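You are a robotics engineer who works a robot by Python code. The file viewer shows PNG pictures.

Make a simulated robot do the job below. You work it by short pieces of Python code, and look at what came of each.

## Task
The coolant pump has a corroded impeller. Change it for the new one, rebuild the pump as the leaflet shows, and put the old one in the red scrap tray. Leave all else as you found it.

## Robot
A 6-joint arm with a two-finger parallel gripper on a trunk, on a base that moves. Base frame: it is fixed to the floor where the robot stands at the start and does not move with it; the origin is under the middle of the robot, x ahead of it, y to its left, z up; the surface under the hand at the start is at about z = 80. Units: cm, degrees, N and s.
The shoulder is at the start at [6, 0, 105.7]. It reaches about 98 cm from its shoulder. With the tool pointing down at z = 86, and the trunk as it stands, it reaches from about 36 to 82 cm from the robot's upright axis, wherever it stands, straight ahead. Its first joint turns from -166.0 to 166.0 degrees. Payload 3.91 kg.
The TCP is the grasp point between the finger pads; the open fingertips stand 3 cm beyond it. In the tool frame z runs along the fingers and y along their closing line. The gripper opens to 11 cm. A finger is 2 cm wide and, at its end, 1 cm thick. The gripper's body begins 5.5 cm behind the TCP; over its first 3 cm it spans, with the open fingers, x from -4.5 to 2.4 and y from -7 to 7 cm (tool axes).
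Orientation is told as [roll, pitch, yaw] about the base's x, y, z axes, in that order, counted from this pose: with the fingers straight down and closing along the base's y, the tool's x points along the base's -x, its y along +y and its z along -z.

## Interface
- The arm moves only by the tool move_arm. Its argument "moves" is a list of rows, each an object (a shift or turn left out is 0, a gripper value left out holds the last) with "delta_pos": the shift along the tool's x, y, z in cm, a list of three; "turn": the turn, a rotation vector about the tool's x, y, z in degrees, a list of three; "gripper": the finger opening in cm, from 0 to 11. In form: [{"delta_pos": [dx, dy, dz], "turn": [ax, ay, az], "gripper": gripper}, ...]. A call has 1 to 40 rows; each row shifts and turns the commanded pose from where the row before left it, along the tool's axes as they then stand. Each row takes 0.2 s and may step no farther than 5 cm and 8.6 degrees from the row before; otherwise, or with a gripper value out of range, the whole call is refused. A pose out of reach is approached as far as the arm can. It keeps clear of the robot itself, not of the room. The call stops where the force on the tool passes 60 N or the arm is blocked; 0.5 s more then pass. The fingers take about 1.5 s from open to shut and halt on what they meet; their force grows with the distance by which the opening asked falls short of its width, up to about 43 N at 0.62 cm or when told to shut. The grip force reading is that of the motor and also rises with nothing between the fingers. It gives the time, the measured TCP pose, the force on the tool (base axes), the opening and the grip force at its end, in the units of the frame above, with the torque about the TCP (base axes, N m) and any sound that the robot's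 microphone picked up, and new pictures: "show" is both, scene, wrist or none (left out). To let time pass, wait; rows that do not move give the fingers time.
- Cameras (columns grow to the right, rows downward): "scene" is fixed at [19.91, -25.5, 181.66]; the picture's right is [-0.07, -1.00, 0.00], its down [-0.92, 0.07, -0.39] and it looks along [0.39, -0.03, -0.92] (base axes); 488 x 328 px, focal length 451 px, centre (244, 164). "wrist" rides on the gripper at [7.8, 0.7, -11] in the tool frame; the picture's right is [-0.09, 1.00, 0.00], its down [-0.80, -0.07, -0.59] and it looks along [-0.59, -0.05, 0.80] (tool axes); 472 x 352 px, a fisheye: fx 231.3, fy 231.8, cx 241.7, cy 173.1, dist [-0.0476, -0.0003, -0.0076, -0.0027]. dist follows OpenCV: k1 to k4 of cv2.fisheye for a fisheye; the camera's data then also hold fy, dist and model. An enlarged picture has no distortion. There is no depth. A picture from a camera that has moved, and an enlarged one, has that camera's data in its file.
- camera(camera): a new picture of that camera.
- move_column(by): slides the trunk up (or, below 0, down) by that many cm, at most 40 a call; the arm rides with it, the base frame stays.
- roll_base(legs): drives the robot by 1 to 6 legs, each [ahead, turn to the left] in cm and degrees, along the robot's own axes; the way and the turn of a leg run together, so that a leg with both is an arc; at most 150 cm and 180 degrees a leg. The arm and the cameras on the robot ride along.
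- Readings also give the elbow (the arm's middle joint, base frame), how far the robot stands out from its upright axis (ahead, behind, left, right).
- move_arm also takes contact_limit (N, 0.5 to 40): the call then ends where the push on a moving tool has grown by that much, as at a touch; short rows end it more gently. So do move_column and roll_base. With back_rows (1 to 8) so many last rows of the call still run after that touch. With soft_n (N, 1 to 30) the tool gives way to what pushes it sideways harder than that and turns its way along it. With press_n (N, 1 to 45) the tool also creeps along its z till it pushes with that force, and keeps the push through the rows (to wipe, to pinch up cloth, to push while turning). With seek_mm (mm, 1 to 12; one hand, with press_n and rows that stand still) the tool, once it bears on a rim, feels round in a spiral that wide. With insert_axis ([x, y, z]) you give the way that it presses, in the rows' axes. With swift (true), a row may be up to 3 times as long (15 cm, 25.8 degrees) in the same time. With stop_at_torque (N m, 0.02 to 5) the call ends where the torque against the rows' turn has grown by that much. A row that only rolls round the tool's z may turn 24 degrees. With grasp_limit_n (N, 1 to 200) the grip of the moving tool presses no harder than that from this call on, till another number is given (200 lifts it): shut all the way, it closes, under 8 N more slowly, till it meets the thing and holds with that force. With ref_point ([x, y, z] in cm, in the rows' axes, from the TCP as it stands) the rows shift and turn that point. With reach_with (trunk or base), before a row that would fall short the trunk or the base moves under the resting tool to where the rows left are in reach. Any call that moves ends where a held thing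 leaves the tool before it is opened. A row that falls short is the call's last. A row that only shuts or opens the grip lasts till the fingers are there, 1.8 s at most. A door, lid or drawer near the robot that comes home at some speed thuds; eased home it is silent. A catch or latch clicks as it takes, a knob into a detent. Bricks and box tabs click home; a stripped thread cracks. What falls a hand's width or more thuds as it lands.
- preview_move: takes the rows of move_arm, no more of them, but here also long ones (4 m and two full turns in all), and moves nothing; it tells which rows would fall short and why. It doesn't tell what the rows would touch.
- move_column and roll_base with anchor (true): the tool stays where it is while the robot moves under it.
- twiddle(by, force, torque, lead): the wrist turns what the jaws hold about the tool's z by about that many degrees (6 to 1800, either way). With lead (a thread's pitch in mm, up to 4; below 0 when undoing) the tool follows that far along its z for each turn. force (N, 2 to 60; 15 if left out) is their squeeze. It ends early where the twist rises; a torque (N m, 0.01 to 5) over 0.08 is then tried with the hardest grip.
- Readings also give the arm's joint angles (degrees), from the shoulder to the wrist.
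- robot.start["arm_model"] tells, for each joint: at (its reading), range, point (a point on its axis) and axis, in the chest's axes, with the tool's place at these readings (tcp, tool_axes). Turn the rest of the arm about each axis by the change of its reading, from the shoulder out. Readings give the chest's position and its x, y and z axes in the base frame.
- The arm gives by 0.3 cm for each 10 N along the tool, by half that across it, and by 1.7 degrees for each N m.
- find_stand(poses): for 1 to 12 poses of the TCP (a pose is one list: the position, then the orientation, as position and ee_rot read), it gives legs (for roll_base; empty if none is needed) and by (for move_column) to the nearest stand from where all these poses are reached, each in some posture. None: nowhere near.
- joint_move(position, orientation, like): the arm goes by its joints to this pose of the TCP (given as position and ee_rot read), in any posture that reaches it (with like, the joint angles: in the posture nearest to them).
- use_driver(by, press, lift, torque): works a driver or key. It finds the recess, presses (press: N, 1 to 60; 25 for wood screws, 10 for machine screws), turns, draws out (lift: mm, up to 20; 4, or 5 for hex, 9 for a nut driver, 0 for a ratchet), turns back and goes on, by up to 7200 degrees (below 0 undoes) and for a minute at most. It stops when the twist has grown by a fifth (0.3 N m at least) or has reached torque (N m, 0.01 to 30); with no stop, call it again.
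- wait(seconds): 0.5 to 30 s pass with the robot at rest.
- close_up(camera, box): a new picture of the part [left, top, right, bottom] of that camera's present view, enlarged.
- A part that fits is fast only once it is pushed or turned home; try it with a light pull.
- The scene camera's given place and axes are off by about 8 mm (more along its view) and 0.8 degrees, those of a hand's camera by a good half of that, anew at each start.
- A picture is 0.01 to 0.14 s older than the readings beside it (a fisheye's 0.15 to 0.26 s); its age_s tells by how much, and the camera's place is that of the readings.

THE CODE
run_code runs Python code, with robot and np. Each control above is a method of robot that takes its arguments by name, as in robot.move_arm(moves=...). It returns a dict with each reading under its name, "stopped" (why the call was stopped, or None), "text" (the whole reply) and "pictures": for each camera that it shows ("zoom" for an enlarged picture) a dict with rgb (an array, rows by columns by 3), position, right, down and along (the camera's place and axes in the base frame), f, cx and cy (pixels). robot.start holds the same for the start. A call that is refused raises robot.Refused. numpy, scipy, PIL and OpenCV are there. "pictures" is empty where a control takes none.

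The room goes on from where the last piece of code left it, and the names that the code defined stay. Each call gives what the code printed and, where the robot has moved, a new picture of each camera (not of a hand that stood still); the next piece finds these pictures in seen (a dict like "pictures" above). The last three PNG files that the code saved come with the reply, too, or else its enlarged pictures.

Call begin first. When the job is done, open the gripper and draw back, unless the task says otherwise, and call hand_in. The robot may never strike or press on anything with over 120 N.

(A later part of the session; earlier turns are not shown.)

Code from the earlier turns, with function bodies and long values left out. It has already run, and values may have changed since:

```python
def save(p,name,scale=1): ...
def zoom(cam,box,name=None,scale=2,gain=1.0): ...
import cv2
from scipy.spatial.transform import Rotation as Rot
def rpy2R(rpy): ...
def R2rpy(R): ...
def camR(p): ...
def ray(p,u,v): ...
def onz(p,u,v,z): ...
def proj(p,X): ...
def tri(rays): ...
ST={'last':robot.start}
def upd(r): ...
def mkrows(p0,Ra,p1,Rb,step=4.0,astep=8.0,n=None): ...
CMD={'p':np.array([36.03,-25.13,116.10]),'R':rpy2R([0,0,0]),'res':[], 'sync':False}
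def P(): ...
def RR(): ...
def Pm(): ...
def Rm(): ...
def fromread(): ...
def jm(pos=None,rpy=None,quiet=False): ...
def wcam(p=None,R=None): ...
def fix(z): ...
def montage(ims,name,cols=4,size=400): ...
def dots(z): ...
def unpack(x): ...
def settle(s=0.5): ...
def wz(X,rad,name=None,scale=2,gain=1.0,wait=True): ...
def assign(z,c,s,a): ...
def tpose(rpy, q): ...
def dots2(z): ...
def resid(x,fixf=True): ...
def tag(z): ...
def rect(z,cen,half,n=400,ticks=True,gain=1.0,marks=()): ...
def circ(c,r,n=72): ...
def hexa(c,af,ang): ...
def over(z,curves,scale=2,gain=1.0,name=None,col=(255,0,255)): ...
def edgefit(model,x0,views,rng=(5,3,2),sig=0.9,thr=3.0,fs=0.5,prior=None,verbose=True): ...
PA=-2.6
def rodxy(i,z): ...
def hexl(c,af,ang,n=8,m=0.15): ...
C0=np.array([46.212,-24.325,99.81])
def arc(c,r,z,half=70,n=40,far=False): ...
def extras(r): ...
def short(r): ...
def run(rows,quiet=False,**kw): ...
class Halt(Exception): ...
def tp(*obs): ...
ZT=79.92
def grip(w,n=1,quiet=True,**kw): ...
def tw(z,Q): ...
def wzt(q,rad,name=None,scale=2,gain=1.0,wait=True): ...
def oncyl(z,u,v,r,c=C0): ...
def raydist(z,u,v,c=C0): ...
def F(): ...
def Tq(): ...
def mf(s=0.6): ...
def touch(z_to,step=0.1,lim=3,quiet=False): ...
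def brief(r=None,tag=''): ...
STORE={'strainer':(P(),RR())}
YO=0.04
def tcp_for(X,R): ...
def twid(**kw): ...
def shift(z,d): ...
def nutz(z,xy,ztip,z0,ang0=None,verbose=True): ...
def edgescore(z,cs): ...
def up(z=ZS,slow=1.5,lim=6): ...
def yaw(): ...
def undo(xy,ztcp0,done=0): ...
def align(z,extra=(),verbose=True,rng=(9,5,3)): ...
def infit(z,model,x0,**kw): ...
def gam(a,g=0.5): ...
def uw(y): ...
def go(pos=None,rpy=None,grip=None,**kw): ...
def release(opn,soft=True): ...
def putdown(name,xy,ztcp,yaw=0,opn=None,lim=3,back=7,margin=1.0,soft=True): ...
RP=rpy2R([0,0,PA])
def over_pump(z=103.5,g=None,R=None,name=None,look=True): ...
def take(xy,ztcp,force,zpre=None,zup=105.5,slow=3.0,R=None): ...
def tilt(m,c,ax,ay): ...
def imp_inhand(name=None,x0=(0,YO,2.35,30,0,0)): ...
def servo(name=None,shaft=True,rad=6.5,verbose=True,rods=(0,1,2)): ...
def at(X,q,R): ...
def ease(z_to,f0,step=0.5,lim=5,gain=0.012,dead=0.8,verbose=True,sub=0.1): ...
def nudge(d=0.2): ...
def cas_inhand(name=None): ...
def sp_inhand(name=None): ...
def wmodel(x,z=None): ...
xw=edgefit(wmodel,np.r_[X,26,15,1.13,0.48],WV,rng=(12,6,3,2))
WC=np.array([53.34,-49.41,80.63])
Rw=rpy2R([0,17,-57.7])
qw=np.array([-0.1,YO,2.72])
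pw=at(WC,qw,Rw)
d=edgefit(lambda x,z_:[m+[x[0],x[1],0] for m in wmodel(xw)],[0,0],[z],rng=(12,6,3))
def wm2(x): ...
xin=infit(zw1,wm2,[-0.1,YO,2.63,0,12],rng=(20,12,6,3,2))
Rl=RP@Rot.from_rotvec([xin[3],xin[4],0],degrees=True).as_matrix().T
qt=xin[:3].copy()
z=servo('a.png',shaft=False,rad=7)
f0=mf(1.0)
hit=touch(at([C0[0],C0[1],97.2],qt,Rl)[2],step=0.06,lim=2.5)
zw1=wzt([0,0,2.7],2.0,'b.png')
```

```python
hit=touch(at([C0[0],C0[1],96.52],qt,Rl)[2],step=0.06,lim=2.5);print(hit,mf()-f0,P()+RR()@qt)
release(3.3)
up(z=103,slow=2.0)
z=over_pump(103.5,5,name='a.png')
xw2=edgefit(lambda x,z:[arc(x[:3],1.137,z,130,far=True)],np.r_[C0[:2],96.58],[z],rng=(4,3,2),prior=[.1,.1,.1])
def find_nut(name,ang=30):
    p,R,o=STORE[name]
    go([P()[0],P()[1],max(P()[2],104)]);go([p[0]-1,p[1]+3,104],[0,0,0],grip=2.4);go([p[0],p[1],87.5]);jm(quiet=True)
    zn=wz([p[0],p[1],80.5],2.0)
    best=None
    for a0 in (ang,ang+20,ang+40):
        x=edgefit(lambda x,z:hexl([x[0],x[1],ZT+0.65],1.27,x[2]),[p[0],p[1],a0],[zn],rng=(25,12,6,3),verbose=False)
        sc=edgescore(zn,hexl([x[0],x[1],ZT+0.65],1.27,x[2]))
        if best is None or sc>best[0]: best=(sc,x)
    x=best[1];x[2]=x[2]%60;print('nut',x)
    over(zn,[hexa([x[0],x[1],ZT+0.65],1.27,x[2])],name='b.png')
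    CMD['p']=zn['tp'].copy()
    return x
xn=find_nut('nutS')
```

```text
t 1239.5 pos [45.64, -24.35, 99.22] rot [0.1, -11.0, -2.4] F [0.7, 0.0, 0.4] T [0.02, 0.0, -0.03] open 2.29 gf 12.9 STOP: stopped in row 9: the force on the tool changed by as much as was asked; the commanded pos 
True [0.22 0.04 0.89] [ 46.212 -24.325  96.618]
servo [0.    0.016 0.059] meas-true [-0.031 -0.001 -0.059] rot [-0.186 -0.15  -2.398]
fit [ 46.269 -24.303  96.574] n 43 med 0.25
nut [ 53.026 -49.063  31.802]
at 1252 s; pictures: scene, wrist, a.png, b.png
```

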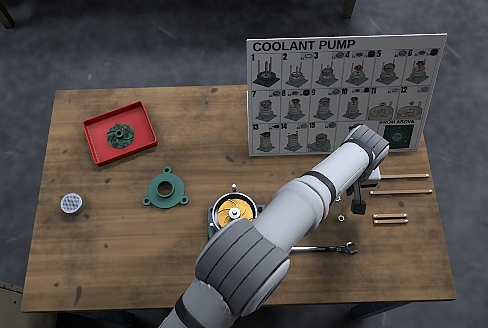

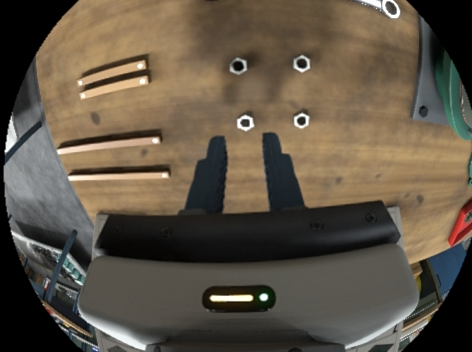

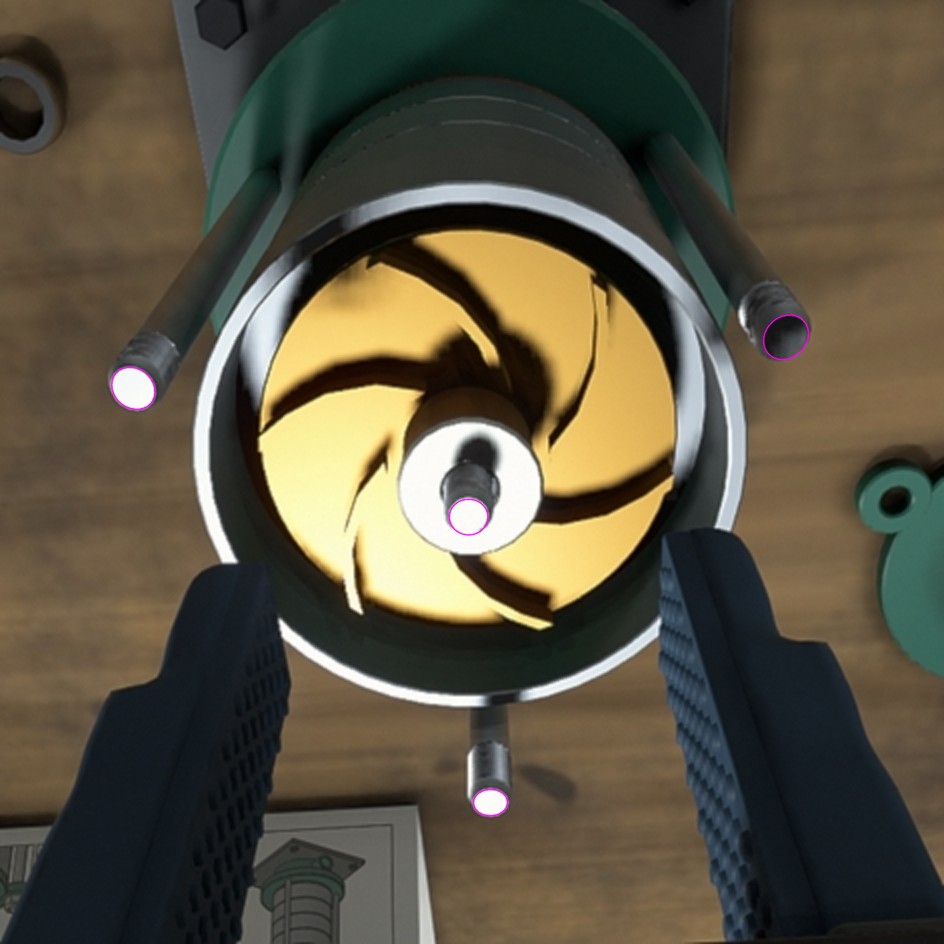

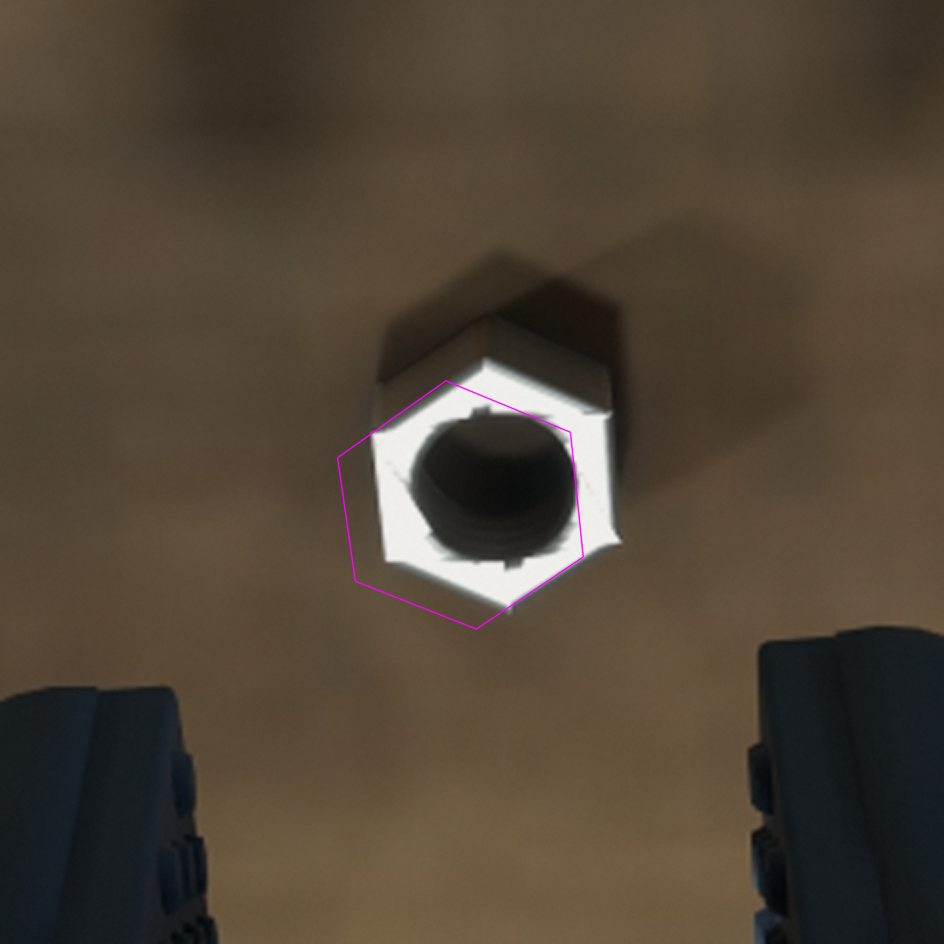

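```python
def nut_fit(zn,p,ztop,span=0.45):
    g=cv2.cvtColor(zn['rgb'],cv2.COLOR_RGB2GRAY).astype(np.float32);g=cv2.GaussianBlur(g,(0,0),1.5)
    best=[]
    for a in range(0,60,6):
        I=np.vstack(hexl([0,0,0],1.27-0.09,a));O=np.vstack(hexl([0,0,0],1.27+0.09,a))
        for dx in np.arange(-span,span+.01,0.05):
            for dy in np.arange(-span,span+.01,0.05):
                c=np.array([p[0]+dx,p[1]+dy,ztop]);uv=(proj(zn,np.vstack([I,O])+c)-.5).astype(np.float32)
                v=cv2.remap(g,uv[None,:,0],uv[None,:,1],cv2.INTER_LINEAR)[0]
                d=v[:len(I)]-v[len(I):];best.append((np.mean(np.sign(d)*np.sqrt(np.abs(d))),c[0],c[1],a))
    b=max(best)
    x=edgefit(lambda x,z:hexl([x[0],x[1],ztop],1.27,x[2]),b[1:],[zn],rng=(5,3,2));x[2]%=60
    return x
def find_nut(name,move=True):
    p,R,o=STORE[name]
    if move:
        go([P()[0],P()[1],max(P()[2],104)]);go([p[0]-1,p[1]+3,104],[0,0,0],grip=2.4);go([p[0],p[1],87.5]);jm(quiet=True)
    zn=wz([p[0],p[1],80.5],2.0)
    x=nut_fit(zn,p,ZT+0.65)
    over(zn,[hexa([x[0],x[1],ZT+0.65],1.27,x[2])],name='a.png')
    CMD['p']=zn['tp'].copy()
    return x
def nut_inhand(name=None):
    z=wzt([0,0,2.7],1.6)
    def model(x):
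        H=hexl([x[0],YO,x[1]],1.27,30,n=10)
        return [H[0],H[2],H[3],H[5]] if False else [h for h in H if abs(h[:,0].mean()-x[0])>0.2]
    x=infit(z,model,[0,2.5],rng=(24,12,6,3),prior=[1,0.3])
    if name: over(z,[tw(z,hexa([x[0],YO,x[1]],1.27,30))],name=name)
    return x
def pick_nut(xn):
    Rn=rpy2R([0,0,xn[2]-30])
    go(tcp_for([xn[0],xn[1],84.5],Rn),Rn)
    assert touch(82.6,step=0.08,lim=2.5)   # fingertips on the bench
    go(P()+[0,0,0.16])
    grip(0,grasp_limit_n=200);settle();brief(tag='gripped')
    go(P()+[0,0,1.5],step=0.5);go(P()+[-1,2,6]);
    return nut_inhand('b.png')
xn=find_nut('nutS',move=False)
xi=pick_nut(xn)
```

```text
fit [ 52.896 -48.877  29.896] n 40 med 0.51
 t 1258.4 pos [52.92, -48.83, 82.96] rot [0.1, 0.2, 0.0] F [0.4, -0.5, 1.2] T [0.03, 0.01, -0.03] open 2.41 gf 0.0 STOP: stopped in row 23: the force on the tool changed by as much as was asked; the commanded po 
gripped t 1260.3 pos [52.93, -49.01, 83.16] rot [0.1, 0.3, 0.0] F [-0.3, 0.6, 0.3] T [-0.04, 0.03, 0.01] open 1.21 gf 42.9  {'mean force': [-0.3, -0.16, 0.1]}
fit [-0.063  2.658] n 29 med 0.42
at 1263 s; pictures: scene, wrist, a.png, b.png
```

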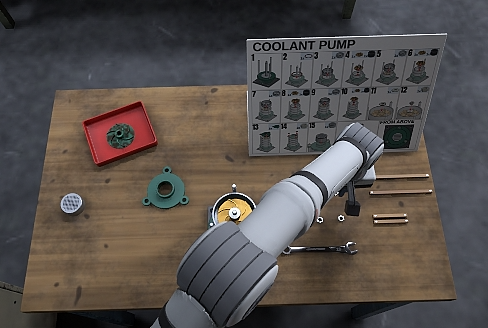

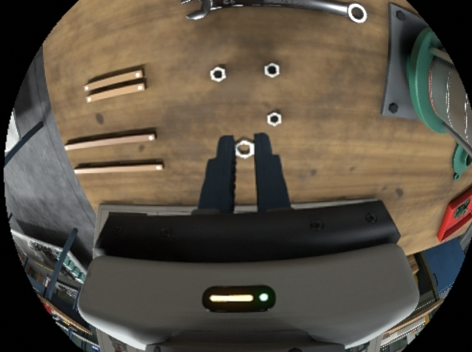

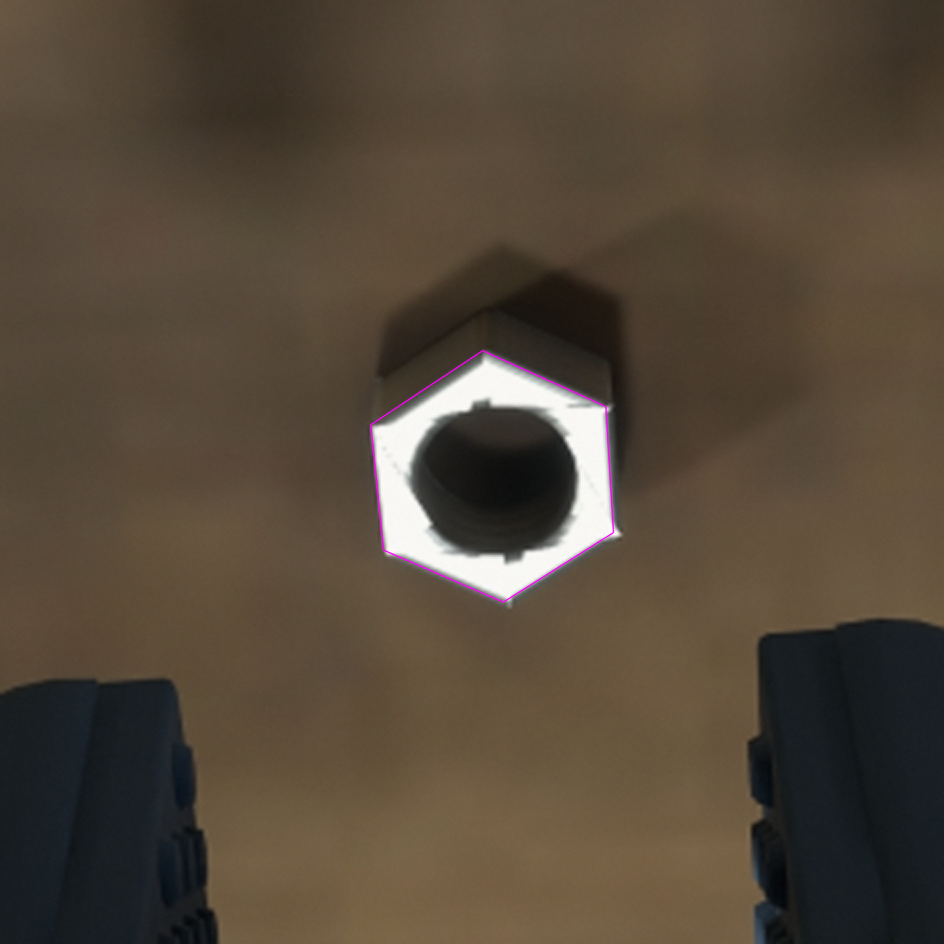

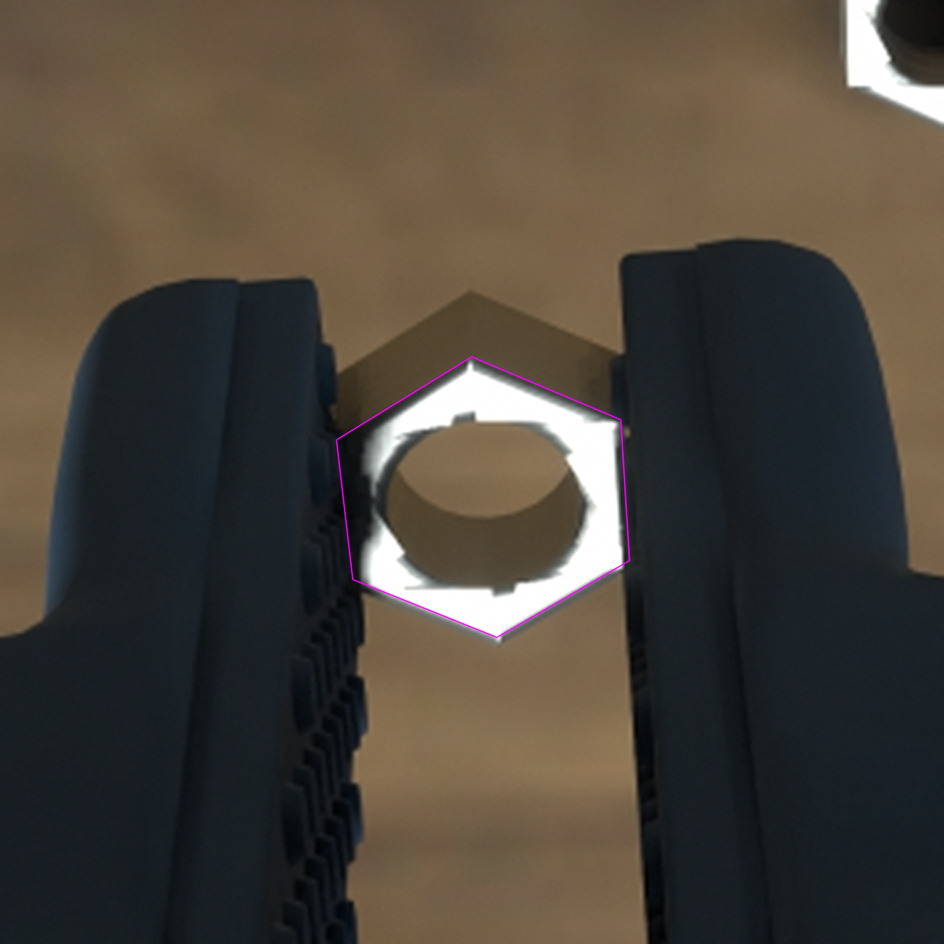

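```python
def nut_inhand(name=None,zt=2.52):
    z=wzt([0,0,2.7],1.6)
    def model(x): return [h for h in hexl([x[0],YO,zt],1.25,30,n=10) if abs(h[:,0].mean()-x[0])>0.2]
    x=infit(z,model,[0],rng=(24,12,6,3))
    if name: over(z,[tw(z,hexa([x[0],YO,zt],1.25,30))],name=name)
    return np.array([x[0],YO,zt+0.65])
qn=nut_inhand();print(qn)
R1=rpy2R([0,0,PA+120])
go([50,-42,104]);go([48,-28,104]);go(at([C0[0],C0[1],100.8],qn,R1),R1);go(at([C0[0],C0[1],99.0],qn,R1));jm()
z=servo(shaft=False,rad=7)
go(at([C0[0],C0[1],98.1],qn,R1))
z=servo('a.png',shaft=False,rad=7)
go(at([C0[0],C0[1],97.9],qn,R1))
f0=mf(1.0)
hit=touch(96.7+qn[2],step=0.05,lim=3);print(hit,mf()-f0,P()+RR()@qn)
z=servo(shaft=False,rad=7);print(P()+RR()@qn)
wzt([0,0,2.7],2.0,'b.png');
```

```text
fit [0.016] n 24 med 0.2
[0.016 0.04  3.17 ]
 t 1270.4 pos [46.26, -24.35, 102.2] rot [0.2, -0.1, 117.3] F [-0.4, -0.8, -0.5] T [0.01, -0.03, 0.0] open 1.21 gf 43.0  
servo [0.064 0.068 0.067] meas-true [-0.034 -0.126 -0.067] rot [  0.086  -0.195 117.46 ]
servo [ 0.033  0.054 -0.03 ] meas-true [-0.063 -0.051 -0.03 ] rot [  0.176  -0.207 117.467]
 t 1277.6 pos [46.07, -24.48, 100.25] rot [0.1, -0.1, 117.3] F [1.0, -0.6, 0.5] T [-0.01, -0.04, -0.01] open 1.2 gf 42.6 STOP: stopped in row 17: the force on the tool changed by as much as was asked; the commanded po 
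True [ 0.97 -0.34  0.63] [ 46.212 -24.325  97.08 ]
servo [ 0.031 -0.058  0.058] meas-true [-0.201 -0.13  -0.058] rot [  0.061  -0.11  117.362]
[ 46.243 -24.383  97.138]
at 1279 s; pictures: scene, wrist, a.png, b.png
```

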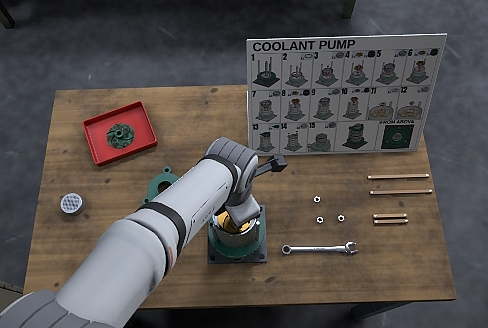

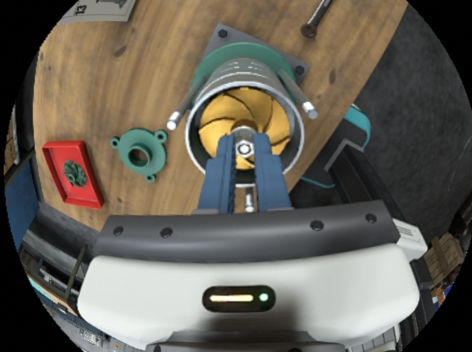

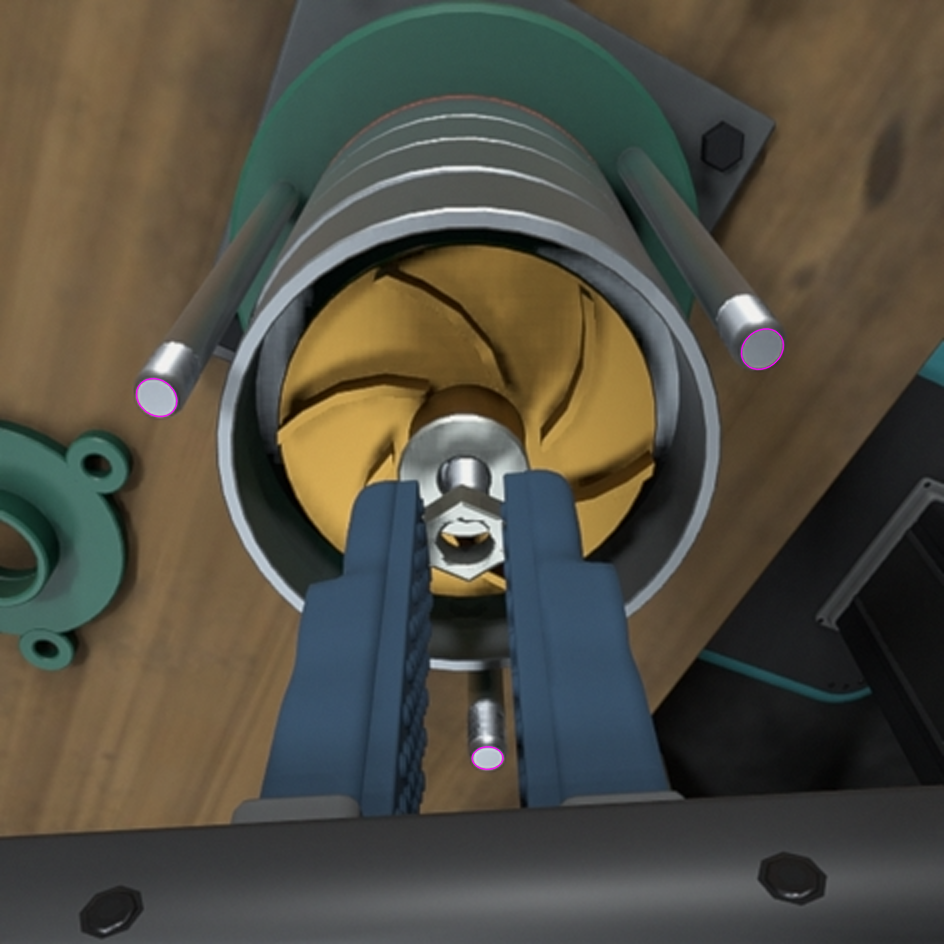

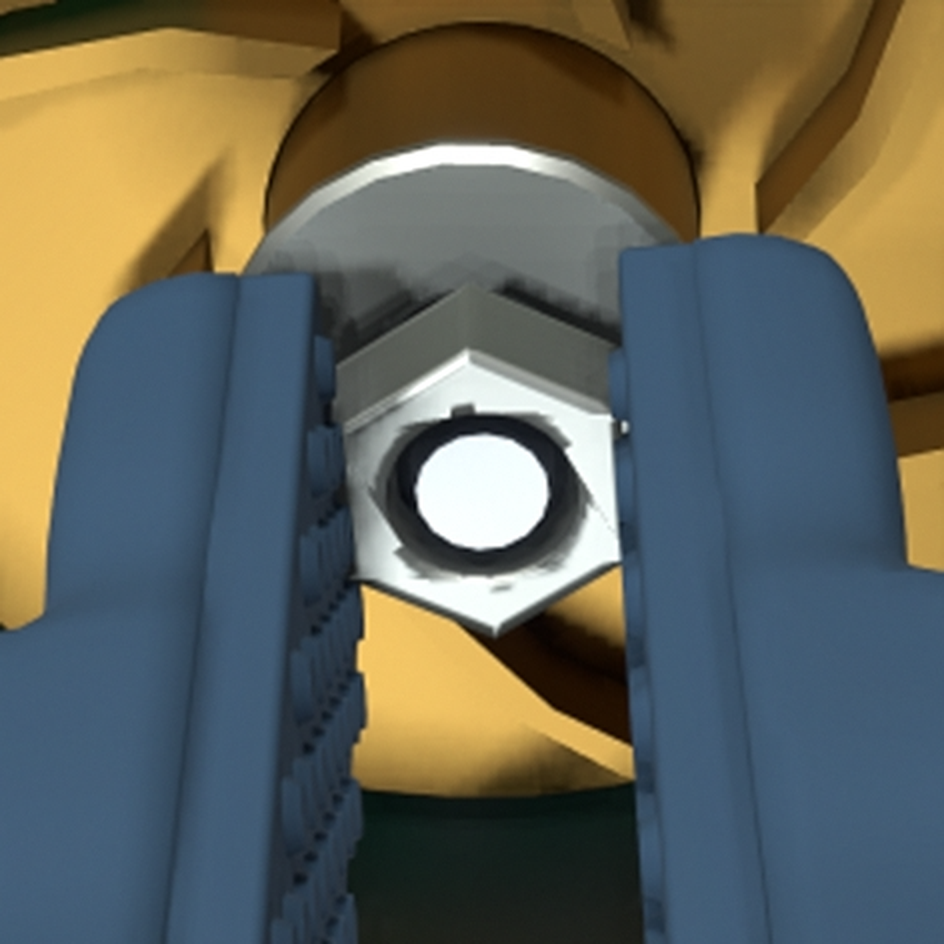

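```python
def screw(deg,q,lead=0.125,per=12,**kw):
    n=int(round(abs(deg)/per));a=deg/n
    return run([{'turn':[0,0,a],'delta_pos':[0,0,lead*a/360]}]*n,quiet=True,ref_point=[float(q[0]),float(q[1]),0],**kw)
go(P()+[0,0,-0.1]);print(mf()-f0)
for i in range(5):
    r=screw(60,qn,stop_at_torque=0.25);f=mf()-f0;print(ST['last']['ee_rot'],Pm(),f,Tq(),ST['last']['opening'],extras(r))
    if r['stopped']: break
p=P();go(p+[0,0,0.25]);print('pull',mf()-f0,Pm());go(p+[0,0,0.1]);print(mf()-f0)
wzt([0,0,2.7],2.0,'b.png');
```

```text
[ 0.86 -0.32  0.88]
[-0.1, -0.2, 57.6] [ 46.06 -24.48 100.23] [0.02 0.12 3.25] [ 0.01 -0.02  0.  ] 1.2 {}
[0.1, -0.2, -3.0] [ 46.06 -24.47 100.21] [0.28 3.04 1.02] [-0.01 -0.04  0.04] 1.2 {}
[0.2, 0.0, -63.0] [ 46.1  -24.35 100.12] [2.88 2.7  0.78] [0.02 0.03 0.02] 1.2 {}
[0.2, 0.3, -123.0] [ 46.1  -24.36 100.1 ] [2.39 2.57 0.71] [ 0.01 -0.03  0.01] 1.2 {}
[0.1, 0.0, 177.2] [ 46.12 -24.36 100.08] [ 2.94 -0.12  1.02] [ 0.03 -0.12 -0.01] 1.2 {}
pull [ 3.42  0.   -6.43] [ 46.12 -24.35 100.08]
[ 3.23  0.14 -1.26]
at 1293 s; pictures: scene, wrist, b.png
```

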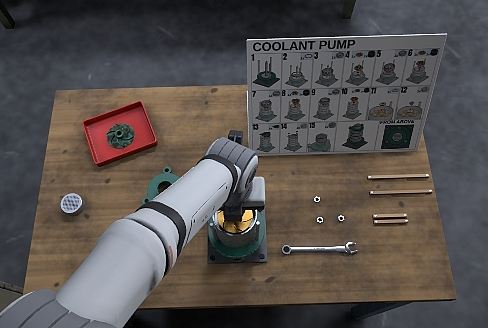

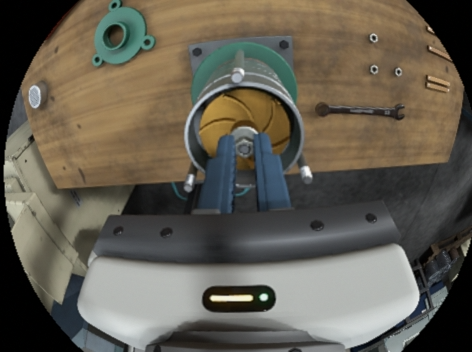

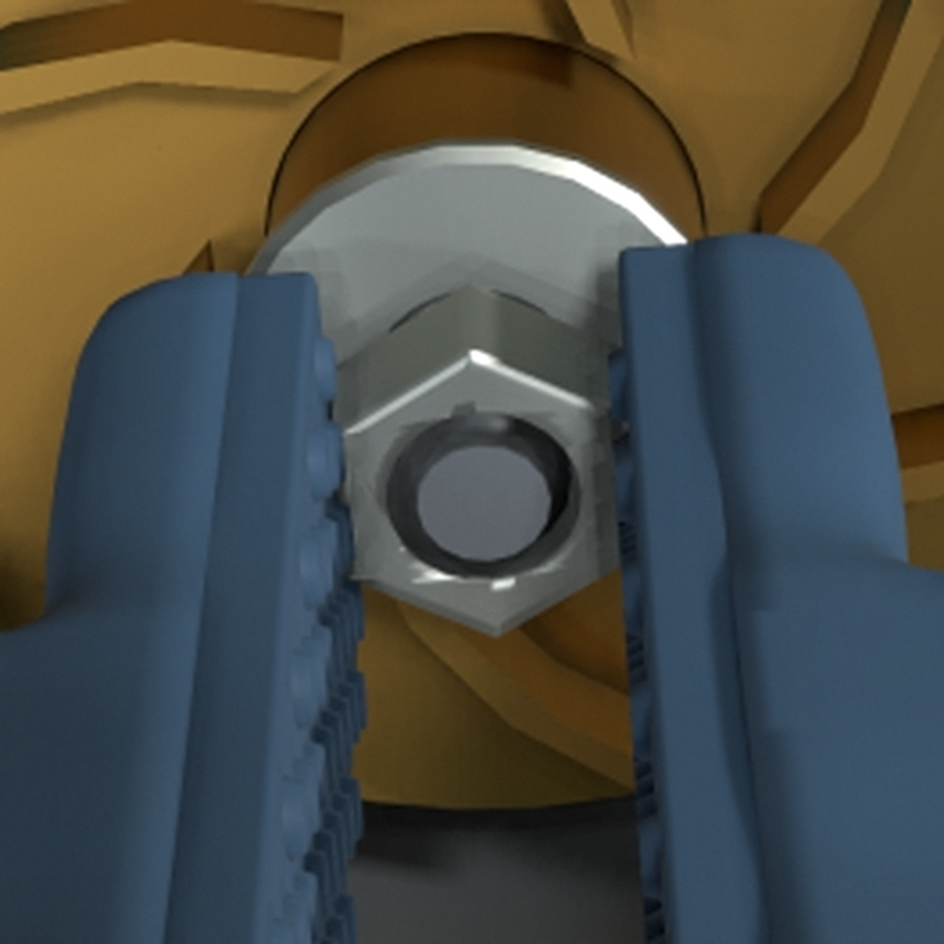

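```python
def mt(n=6):
    ts=[];fs=[]
    for i in range(n):
        settle(0.5);ts.append(Tq());fs.append(F())
    return np.mean(fs,0),np.mean(ts,0)
QA=np.array([0,YO,0])
def regrip(xy,back,ztcp,rods=(0,1,2)):
    """open, wind back by a multiple of 60 degrees, centre by camera, shut"""
    grip(2.3)
    y0=uw(R2rpy(Rm())[2]);R=rpy2R([0,0,y0+back])
    screw(-back,QA,lead=0,per=20)
    jm(tcp_for([xy[0],xy[1],ztcp],R),R,quiet=True)
    servo(shaft=False,rad=7,verbose=False,rods=rods)
    go(tcp_for([xy[0],xy[1],ztcp],R),R)
    grip(0,grasp_limit_n=200)
done=300
for it in range(3):
    regrip(C0,300,100.30-done/360*0.125)
    f=mf();r=screw(300,QA,stop_at_torque=0.12,per=10);done+=300
    print(it,done,ST['last']['ee_rot'],Pm(),f,mt(2),ST['last']['opening'],extras(r))
    if r['stopped']: break
zz=wzt([0,0,2.7],2.0,'b.png');
```

```text
0 600 [0.1, 0.2, 177.0] [ 46.19 -24.36  99.92] [1.67 0.93 0.04] (array([ 3.005, -3.105,  0.205]), array([-0.04, -0.07, -0.01])) 1.21 {}
1 900 [-0.1, 0.2, 176.8] [ 46.12 -24.54  99.82] [ 0.86  0.67 -0.06] (array([ 2.7  , -2.835, -0.11 ]), array([-0.02 , -0.085, -0.015])) 1.21 {}
2 1200 [0.1, 0.2, 176.4] [ 46.13 -24.39  99.93] [ 0.13  0.46 -0.2 ] (array([ 3.17 , -3.225, -0.14 ]), array([-0.005, -0.07 , -0.005])) 1.19 {}
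at 1338 s; pictures: scene, wrist, b.png
```

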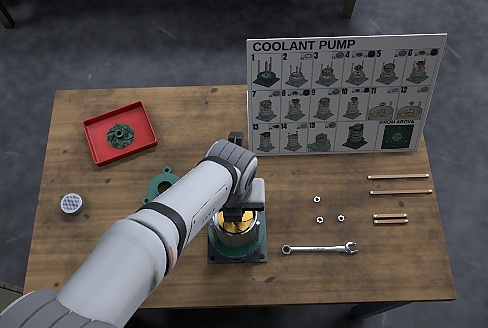

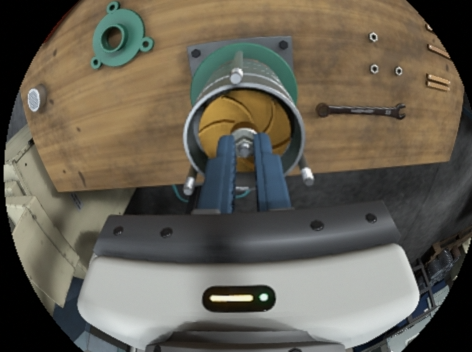

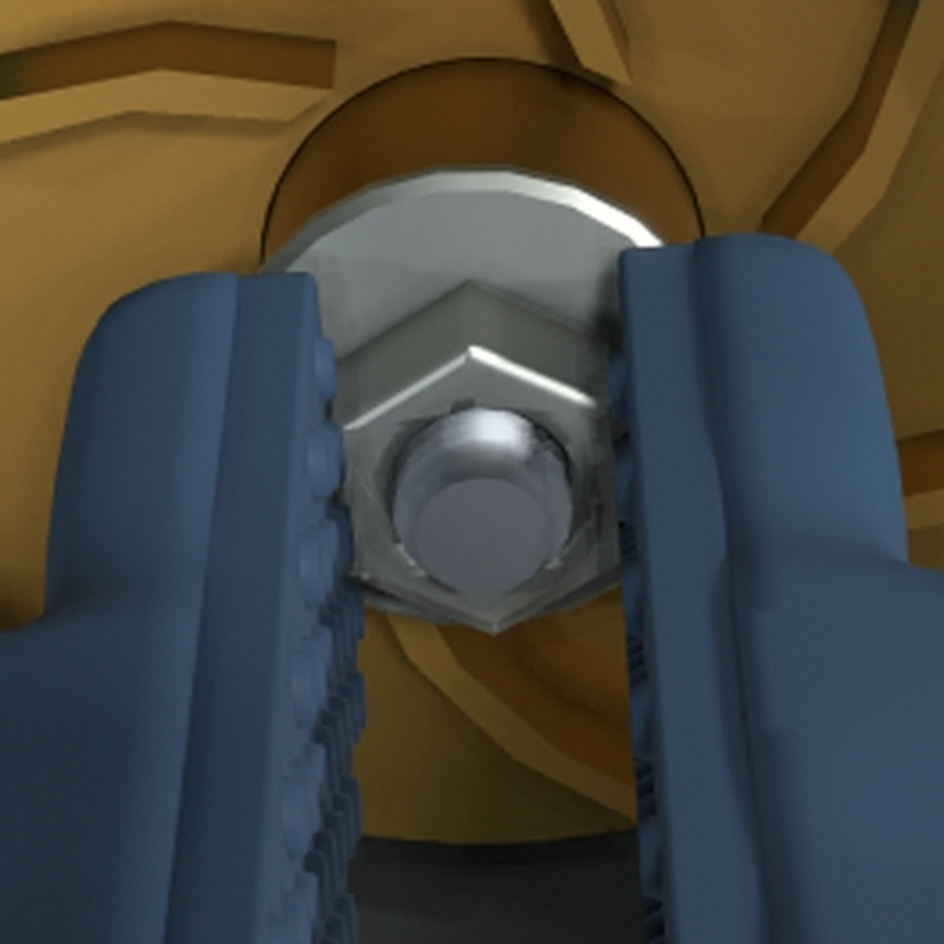

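```python
regrip(C0,300,100.30-done/360*0.125)
y_start=uw(R2rpy(Rm())[2])
for i in range(5):
    r=screw(60,QA,stop_at_torque=0.12,per=3)
    print(done+y_start-uw(R2rpy(Rm())[2]),ST['last']['ee_rot'],Pm(),mt(3),ST['last']['opening'],extras(r))
    if r['stopped']: break
done+=y_start-uw(R2rpy(Rm())[2])
zz=wzt([0,0,2.7],2.0,'b.png');
```

```text
1259.8 [0.1, 0.1, 56.4] [ 46.19 -24.43  99.8 ] (array([-0.027,  0.527,  0.627]), array([ 0.   ,  0.057, -0.   ])) 1.18 {}
1319.9 [0.2, -0.3, -3.7] [ 46.2  -24.47  99.78] (array([ 3.003, -0.387, -0.017]), array([-0.027, -0.077,  0.007])) 1.18 {}
1379.8 [0.2, -0.1, -63.6] [ 46.12 -24.42  99.87] (array([ 3.18 , -0.117,  0.52 ]), array([-0.017, -0.08 ,  0.   ])) 1.18 {}
 t 1367.5 pos [46.09, -24.42, 99.87] rot [0.3, -0.1, -92.4] F [4.3, 0.1, 0.7] T [0.06, 0.01, -0.04] open 1.18 gf 42.7 STOP: stopped in row 10: the torque grew by the amount asked; the commanded pose is now the meas 
1408.6 [0.3, -0.1, -92.4] [ 46.09 -24.42  99.87] (array([ 3.36 , -0.377,  0.36 ]), array([ 0.007, -0.06 , -0.007])) 1.18 {'stopped in row 10': 'the torque grew by the amount asked; the commanded pose is now the measured one'}
at 1370 s; pictures: scene, wrist, b.png
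```

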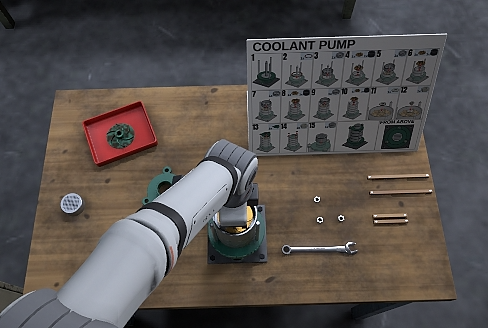

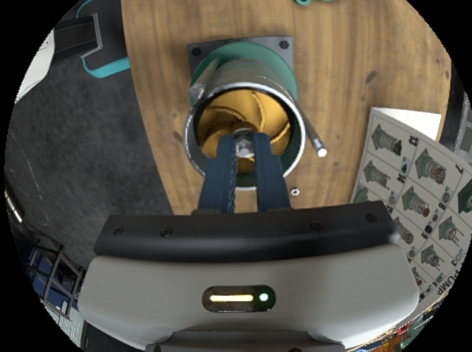

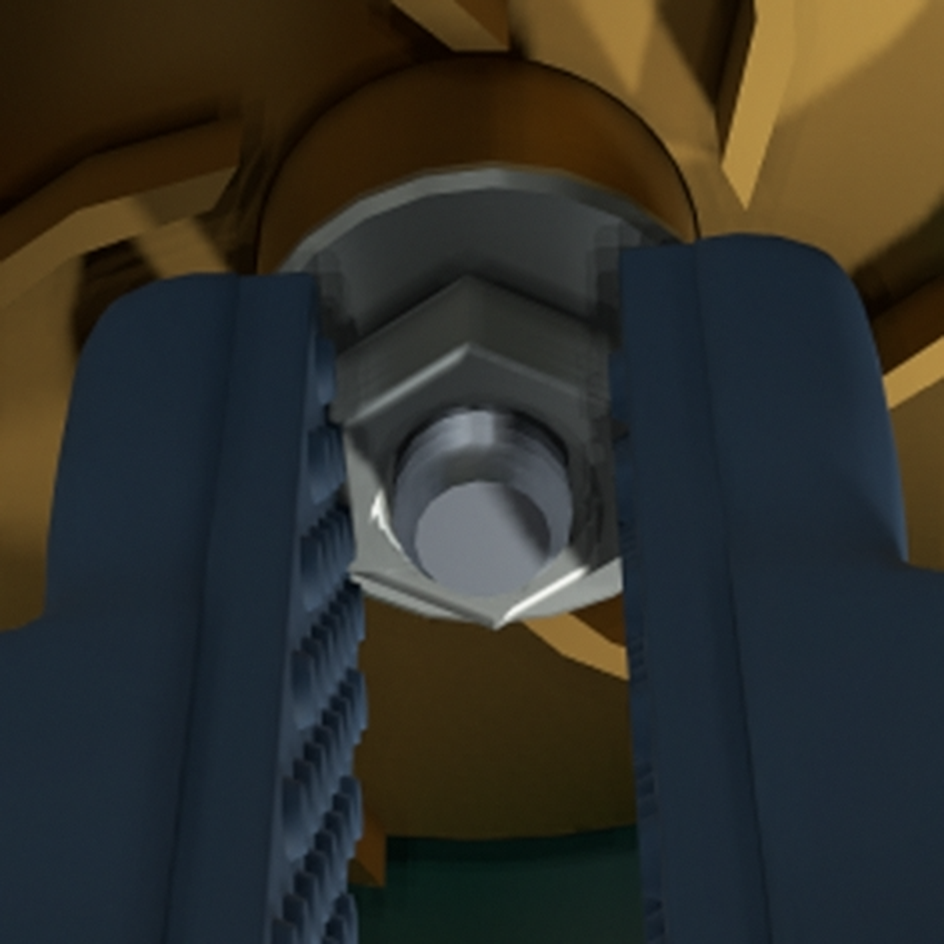

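```python
for i in range(16):
    r=screw(6,QA,stop_at_torque=0.2,per=2);done+=6
    f,t=mt(2)
    print(round(done),ST['last']['ee_rot'],f,t,ST['last']['opening'],extras(r))
    if r['stopped'] or t[2]>0.1: break
```

```text
1414 [0.2, -0.3, -98.2] [ 3.09 -0.09  0.38] [ 0.01  -0.055  0.03 ] 1.19 {}
1420 [0.6, -0.1, -104.1] [ 2.845 -0.375  0.585] [-0.035 -0.075  0.05 ] 1.19 {}
1426 [0.1, -0.3, -110.0] [-0.715  0.02   0.255] [0.035 0.03  0.   ] 1.19 {}
1432 [0.1, -0.3, -115.9] [-0.81   0.24   0.205] [0.01  0.04  0.065] 1.19 {}
1438 [0.4, -0.2, -122.2] [-0.555  0.045  0.01 ] [0.03  0.015 0.075] 1.19 {}
1444 [0.2, -0.2, -127.9] [-1.055  0.185  0.085] [0.03  0.03  0.065] 1.19 {}
1450 [0.3, 0.0, -133.8] [-0.75  -0.2    0.165] [-0.035  0.02   0.07 ] 1.19 {}
 t 1386.4 pos [46.09, -24.4, 99.88] rot [0.3, -0.2, -137.2] F [-0.8, 1.5, 1.4] T [-0.02, -0.01, 0.02] open 1.19 gf 42.7 STOP: stopped in row 3: the torque grew by the amount asked; the commanded pose is now the measu 
1456 [0.3, -0.2, -137.1] [-0.27   0.235  0.415] [ 0.04  -0.035  0.025] 1.19 {'stopped in row 3': 'the torque grew by the amount asked; the commanded pose is now the measured one'}
at 1387 s; pictures: scene, wrist
```

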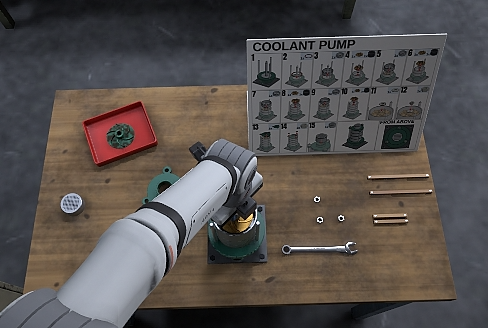

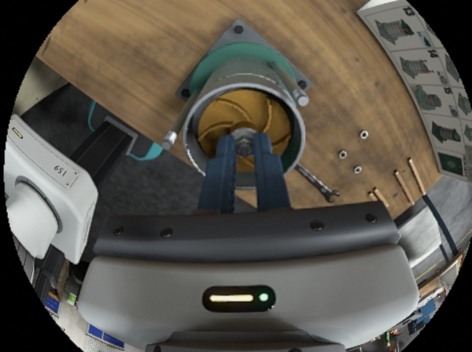

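```python
for i in range(8):
    r=screw(1,QA,lead=0,per=1)
    f,t=mt(3)
    print(i,round(yaw(),1),ST['last']['ee_rot'],f,t,ST['last']['opening'],extras(r))
    if r['stopped'] or t[2]>0.25: break
zz=wzt([0,0,2.7],2.0,'b.png');
```

```text
0 -138.2 [0.4, -0.3, -137.9] [-0.133  0.07   2.95 ] [-0.023  0.01   0.023] 1.19 {}
1 -139.2 [0.3, -0.1, -138.9] [-0.253 -0.133  2.807] [-0.003  0.01   0.087] 1.19 {}
2 -140.2 [0.3, -0.2, -139.8] [-0.333 -0.29   3.28 ] [0.043 0.027 0.06 ] 1.19 {}
3 -141.2 [0.3, -0.2, -140.7] [-0.313 -0.183  3.177] [-0.04  0.01  0.09] 1.19 {}
4 -142.2 [0.4, -0.2, -141.8] [-0.047 -0.233  2.97 ] [0.03  0.007 0.113] 1.19 {}
5 -143.2 [0.4, -0.2, -142.8] [-0.14   0.1    3.143] [-0.013  0.003  0.057] 1.19 {}
6 -144.2 [0.4, -0.2, -143.6] [-0.37  -0.167  2.95 ] [-0.013  0.003  0.083] 1.19 {}
7 -145.2 [0.5, -0.3, -144.8] [-0.033 -0.053  3.247] [ 0.013 -0.013  0.06 ] 1.19 {}
at 1404 s; pictures: scene, wrist, b.png
```

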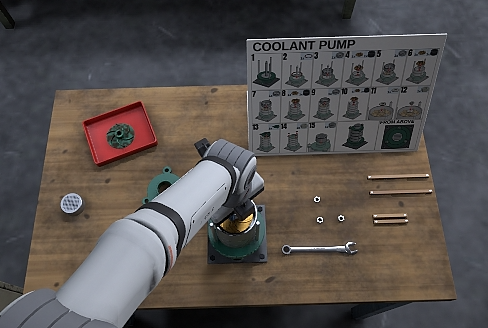

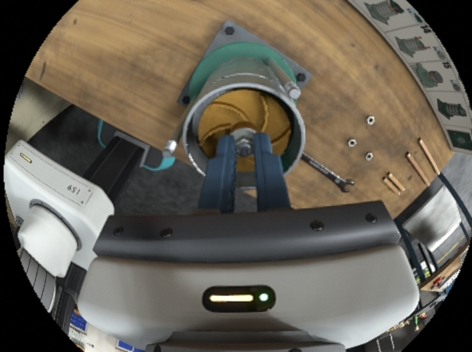

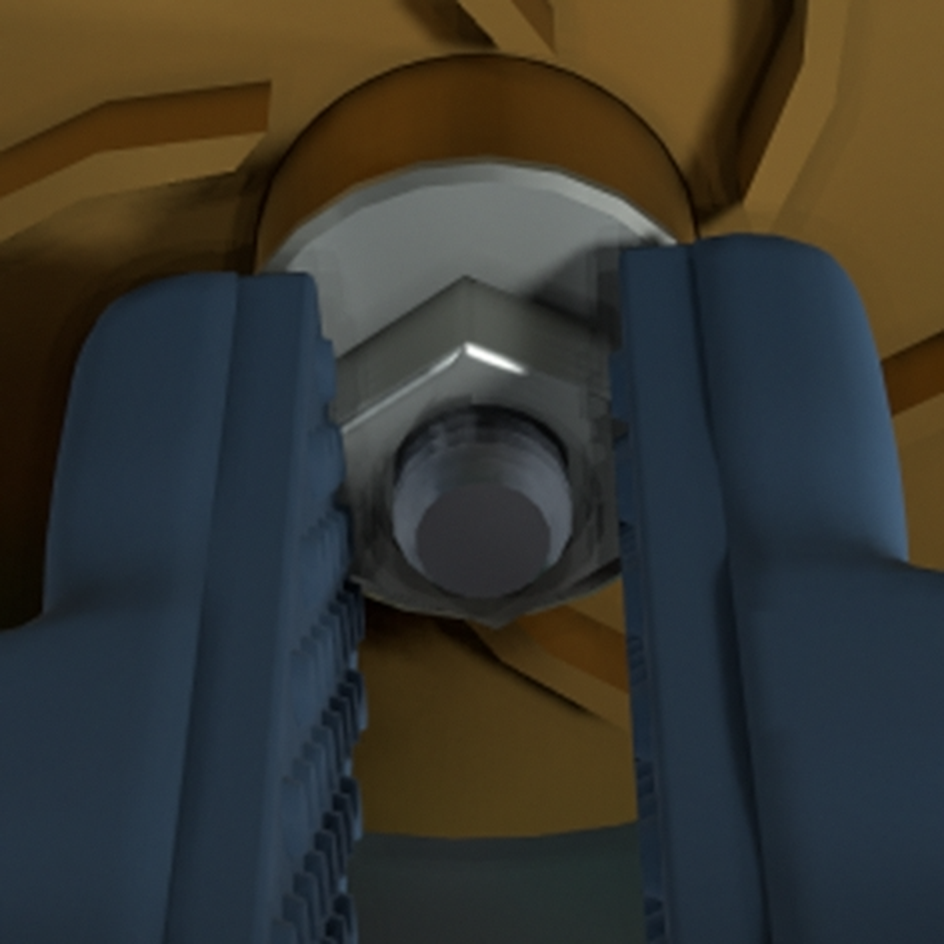

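```python
for i in range(12):
    r=screw(3,QA,lead=0,per=1.5)
    f,t=mt(4)
    print(i,round(yaw(),1),ST['last']['ee_rot'],f,t,ST['last']['opening'],extras(r))
    if r['stopped'] or t[2]>0.18 or 'heard' in r: break
zz=wzt([0,0,2.7],2.0,'b.png');
```

```text
0 -148.2 [0.4, -0.1, -147.8] [-0.08   0.068  3.188] [-0.043  0.022  0.06 ] 1.19 {}
1 -151.2 [0.3, -0.2, -150.7] [-0.165  0.037  3.088] [-0.018  0.022  0.092] 1.19 {}
2 -154.2 [0.2, -0.1, -153.8] [-0.102 -0.08   0.383] [0.022 0.013 0.065] 1.19 {}
3 -157.2 [0.3, -0.2, -156.6] [-0.292  0.073  0.562] [-0.028  0.028  0.105] 1.19 {}
4 -160.2 [0.3, -0.2, -159.7] [-0.497 -0.02   0.867] [ 0.04 -0.01  0.1 ] 1.19 {}
5 -163.2 [0.5, -0.2, -162.8] [-0.403  0.088  2.9  ] [0.045 0.008 0.08 ] 1.2 {}
6 -166.2 [0.5, -0.2, -165.8] [-0.17   0.158  3.393] [-0.02   0.01   0.122] 1.2 {}
7 -169.2 [0.4, -0.3, -168.8] [-0.265 -0.12   0.672] [-0.097  0.01   0.12 ] 1.2 {}
8 -172.2 [0.3, -0.2, -171.9] [-0.217  0.155  0.645] [-0.02   0.037  0.103] 1.2 {}
9 -175.2 [0.3, -0.2, -174.8] [-0.02   0.13   0.522] [-0.02   0.005  0.107] 1.21 {}
10 -178.2 [0.3, 0.1, -177.7] [-0.253  0.202  0.39 ] [-0.043  0.025  0.09 ] 1.21 {}
11 178.8 [0.5, -0.1, 179.3] [-0.02  -0.083  0.633] [-0.048  0.01   0.163] 1.22 {}
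at 1437 s; pictures: scene, wrist, b.png
```

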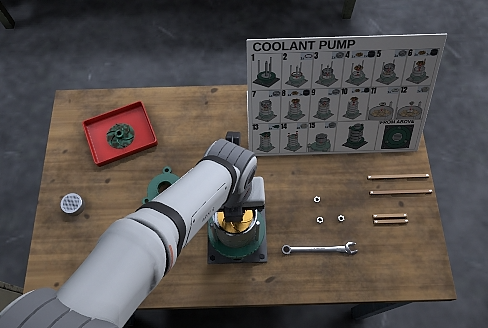

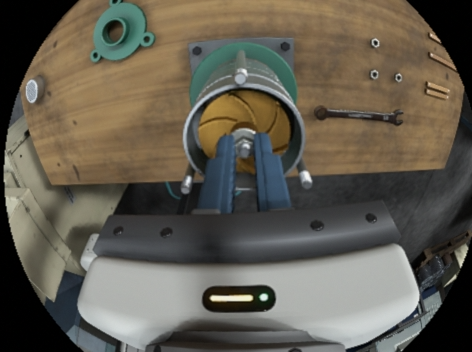

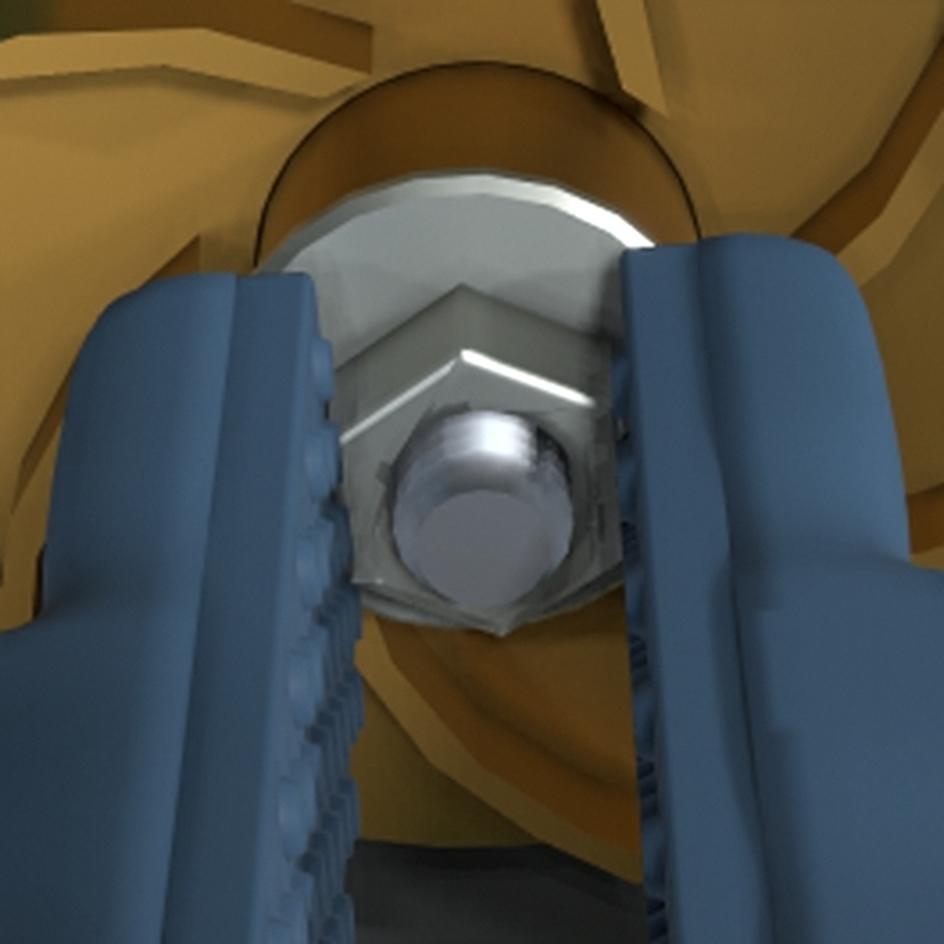

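```python
screw(-0.7,QA,lead=0,per=0.7)
grip(2.6);up(z=103.5,slow=1.5)
V=[]
for yw in (-150,-90,PA):
    V.append(over_pump(103.5,7,R=rpy2R([0,0,yw])))
xn=edgefit(lambda x,z:hexl(x[:3],x[3],x[4]),np.r_[C0[:2],97.18,1.26,33],V,rng=(4,3,2))
xw2=edgefit(lambda x,z:[arc(x[:3],x[3],z,130,far=True)],np.r_[C0[:2],96.58,1.137],V,rng=(4,3,2))
xr=edgefit(lambda x,z:[circ(x[:3],x[3])],np.r_[C0[:2],96.4,4.21],V,rng=(6,4,2))
xd=edgefit(lambda x,z:[circ(x[:3],x[3])],np.r_[C0[:2],95.03,3.56],V,rng=(6,4,2))
over(V[-1],[hexa(xn[:3],xn[3],xn[4])],name='a.png')
p,R,o=STORE['cover']
go([p[0],p[1],104],R,grip=5.6);go([p[0],p[1],90]);jm(quiet=True)
zc=wz([p[0],p[1],80.7],7)
def ears(c,ang,r): return [circ([c[0]+5.2*np.cos(np.radians(ang+120*i)),c[1]+5.2*np.sin(np.radians(ang+120*i)),c[2]],r,24) for i in range(3)]
xc=edgefit(lambda x,z:ears([x[0],x[1],ZT+0.75],x[2],x[3])+[arc([x[0],x[1],ZT+0.7],4.534,z,50,far=True)],[p[0],p[1],PA,0.52],[zc],rng=(6,4,2))
over(zc,ears([xc[0],xc[1],ZT+0.75],xc[2],xc[3]),name='b.png');CMD['p']=zc['tp'].copy()
```

```text
servo [0.092 0.142 0.024] meas-true [-0.044 -0.181 -0.084] rot [   0.11    -0.154 -149.865]
servo [0.042 0.149 0.071] meas-true [-0.024 -0.224 -0.041] rot [  0.165  -0.136 -90.338]
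servo [0.004 0.03  0.045] meas-true [-0.074 -0.115 -0.115] rot [ 0.154 -0.024 -2.47 ]
fit [ 46.237 -24.31   97.203   1.269  32.115] n 125 med 0.31
fit [ 46.257 -24.269  96.61    1.142] n 109 med 0.5
fit [ 46.196 -24.321  96.368   4.21 ] n 214 med 0.32
fit [ 46.207 -24.316  95.041   3.566] n 179 med 0.26
fit [58.108 -8.    -2.466  0.521] n 103 med 0.66
at 1455 s; pictures: scene, wrist, a.png, b.png
```

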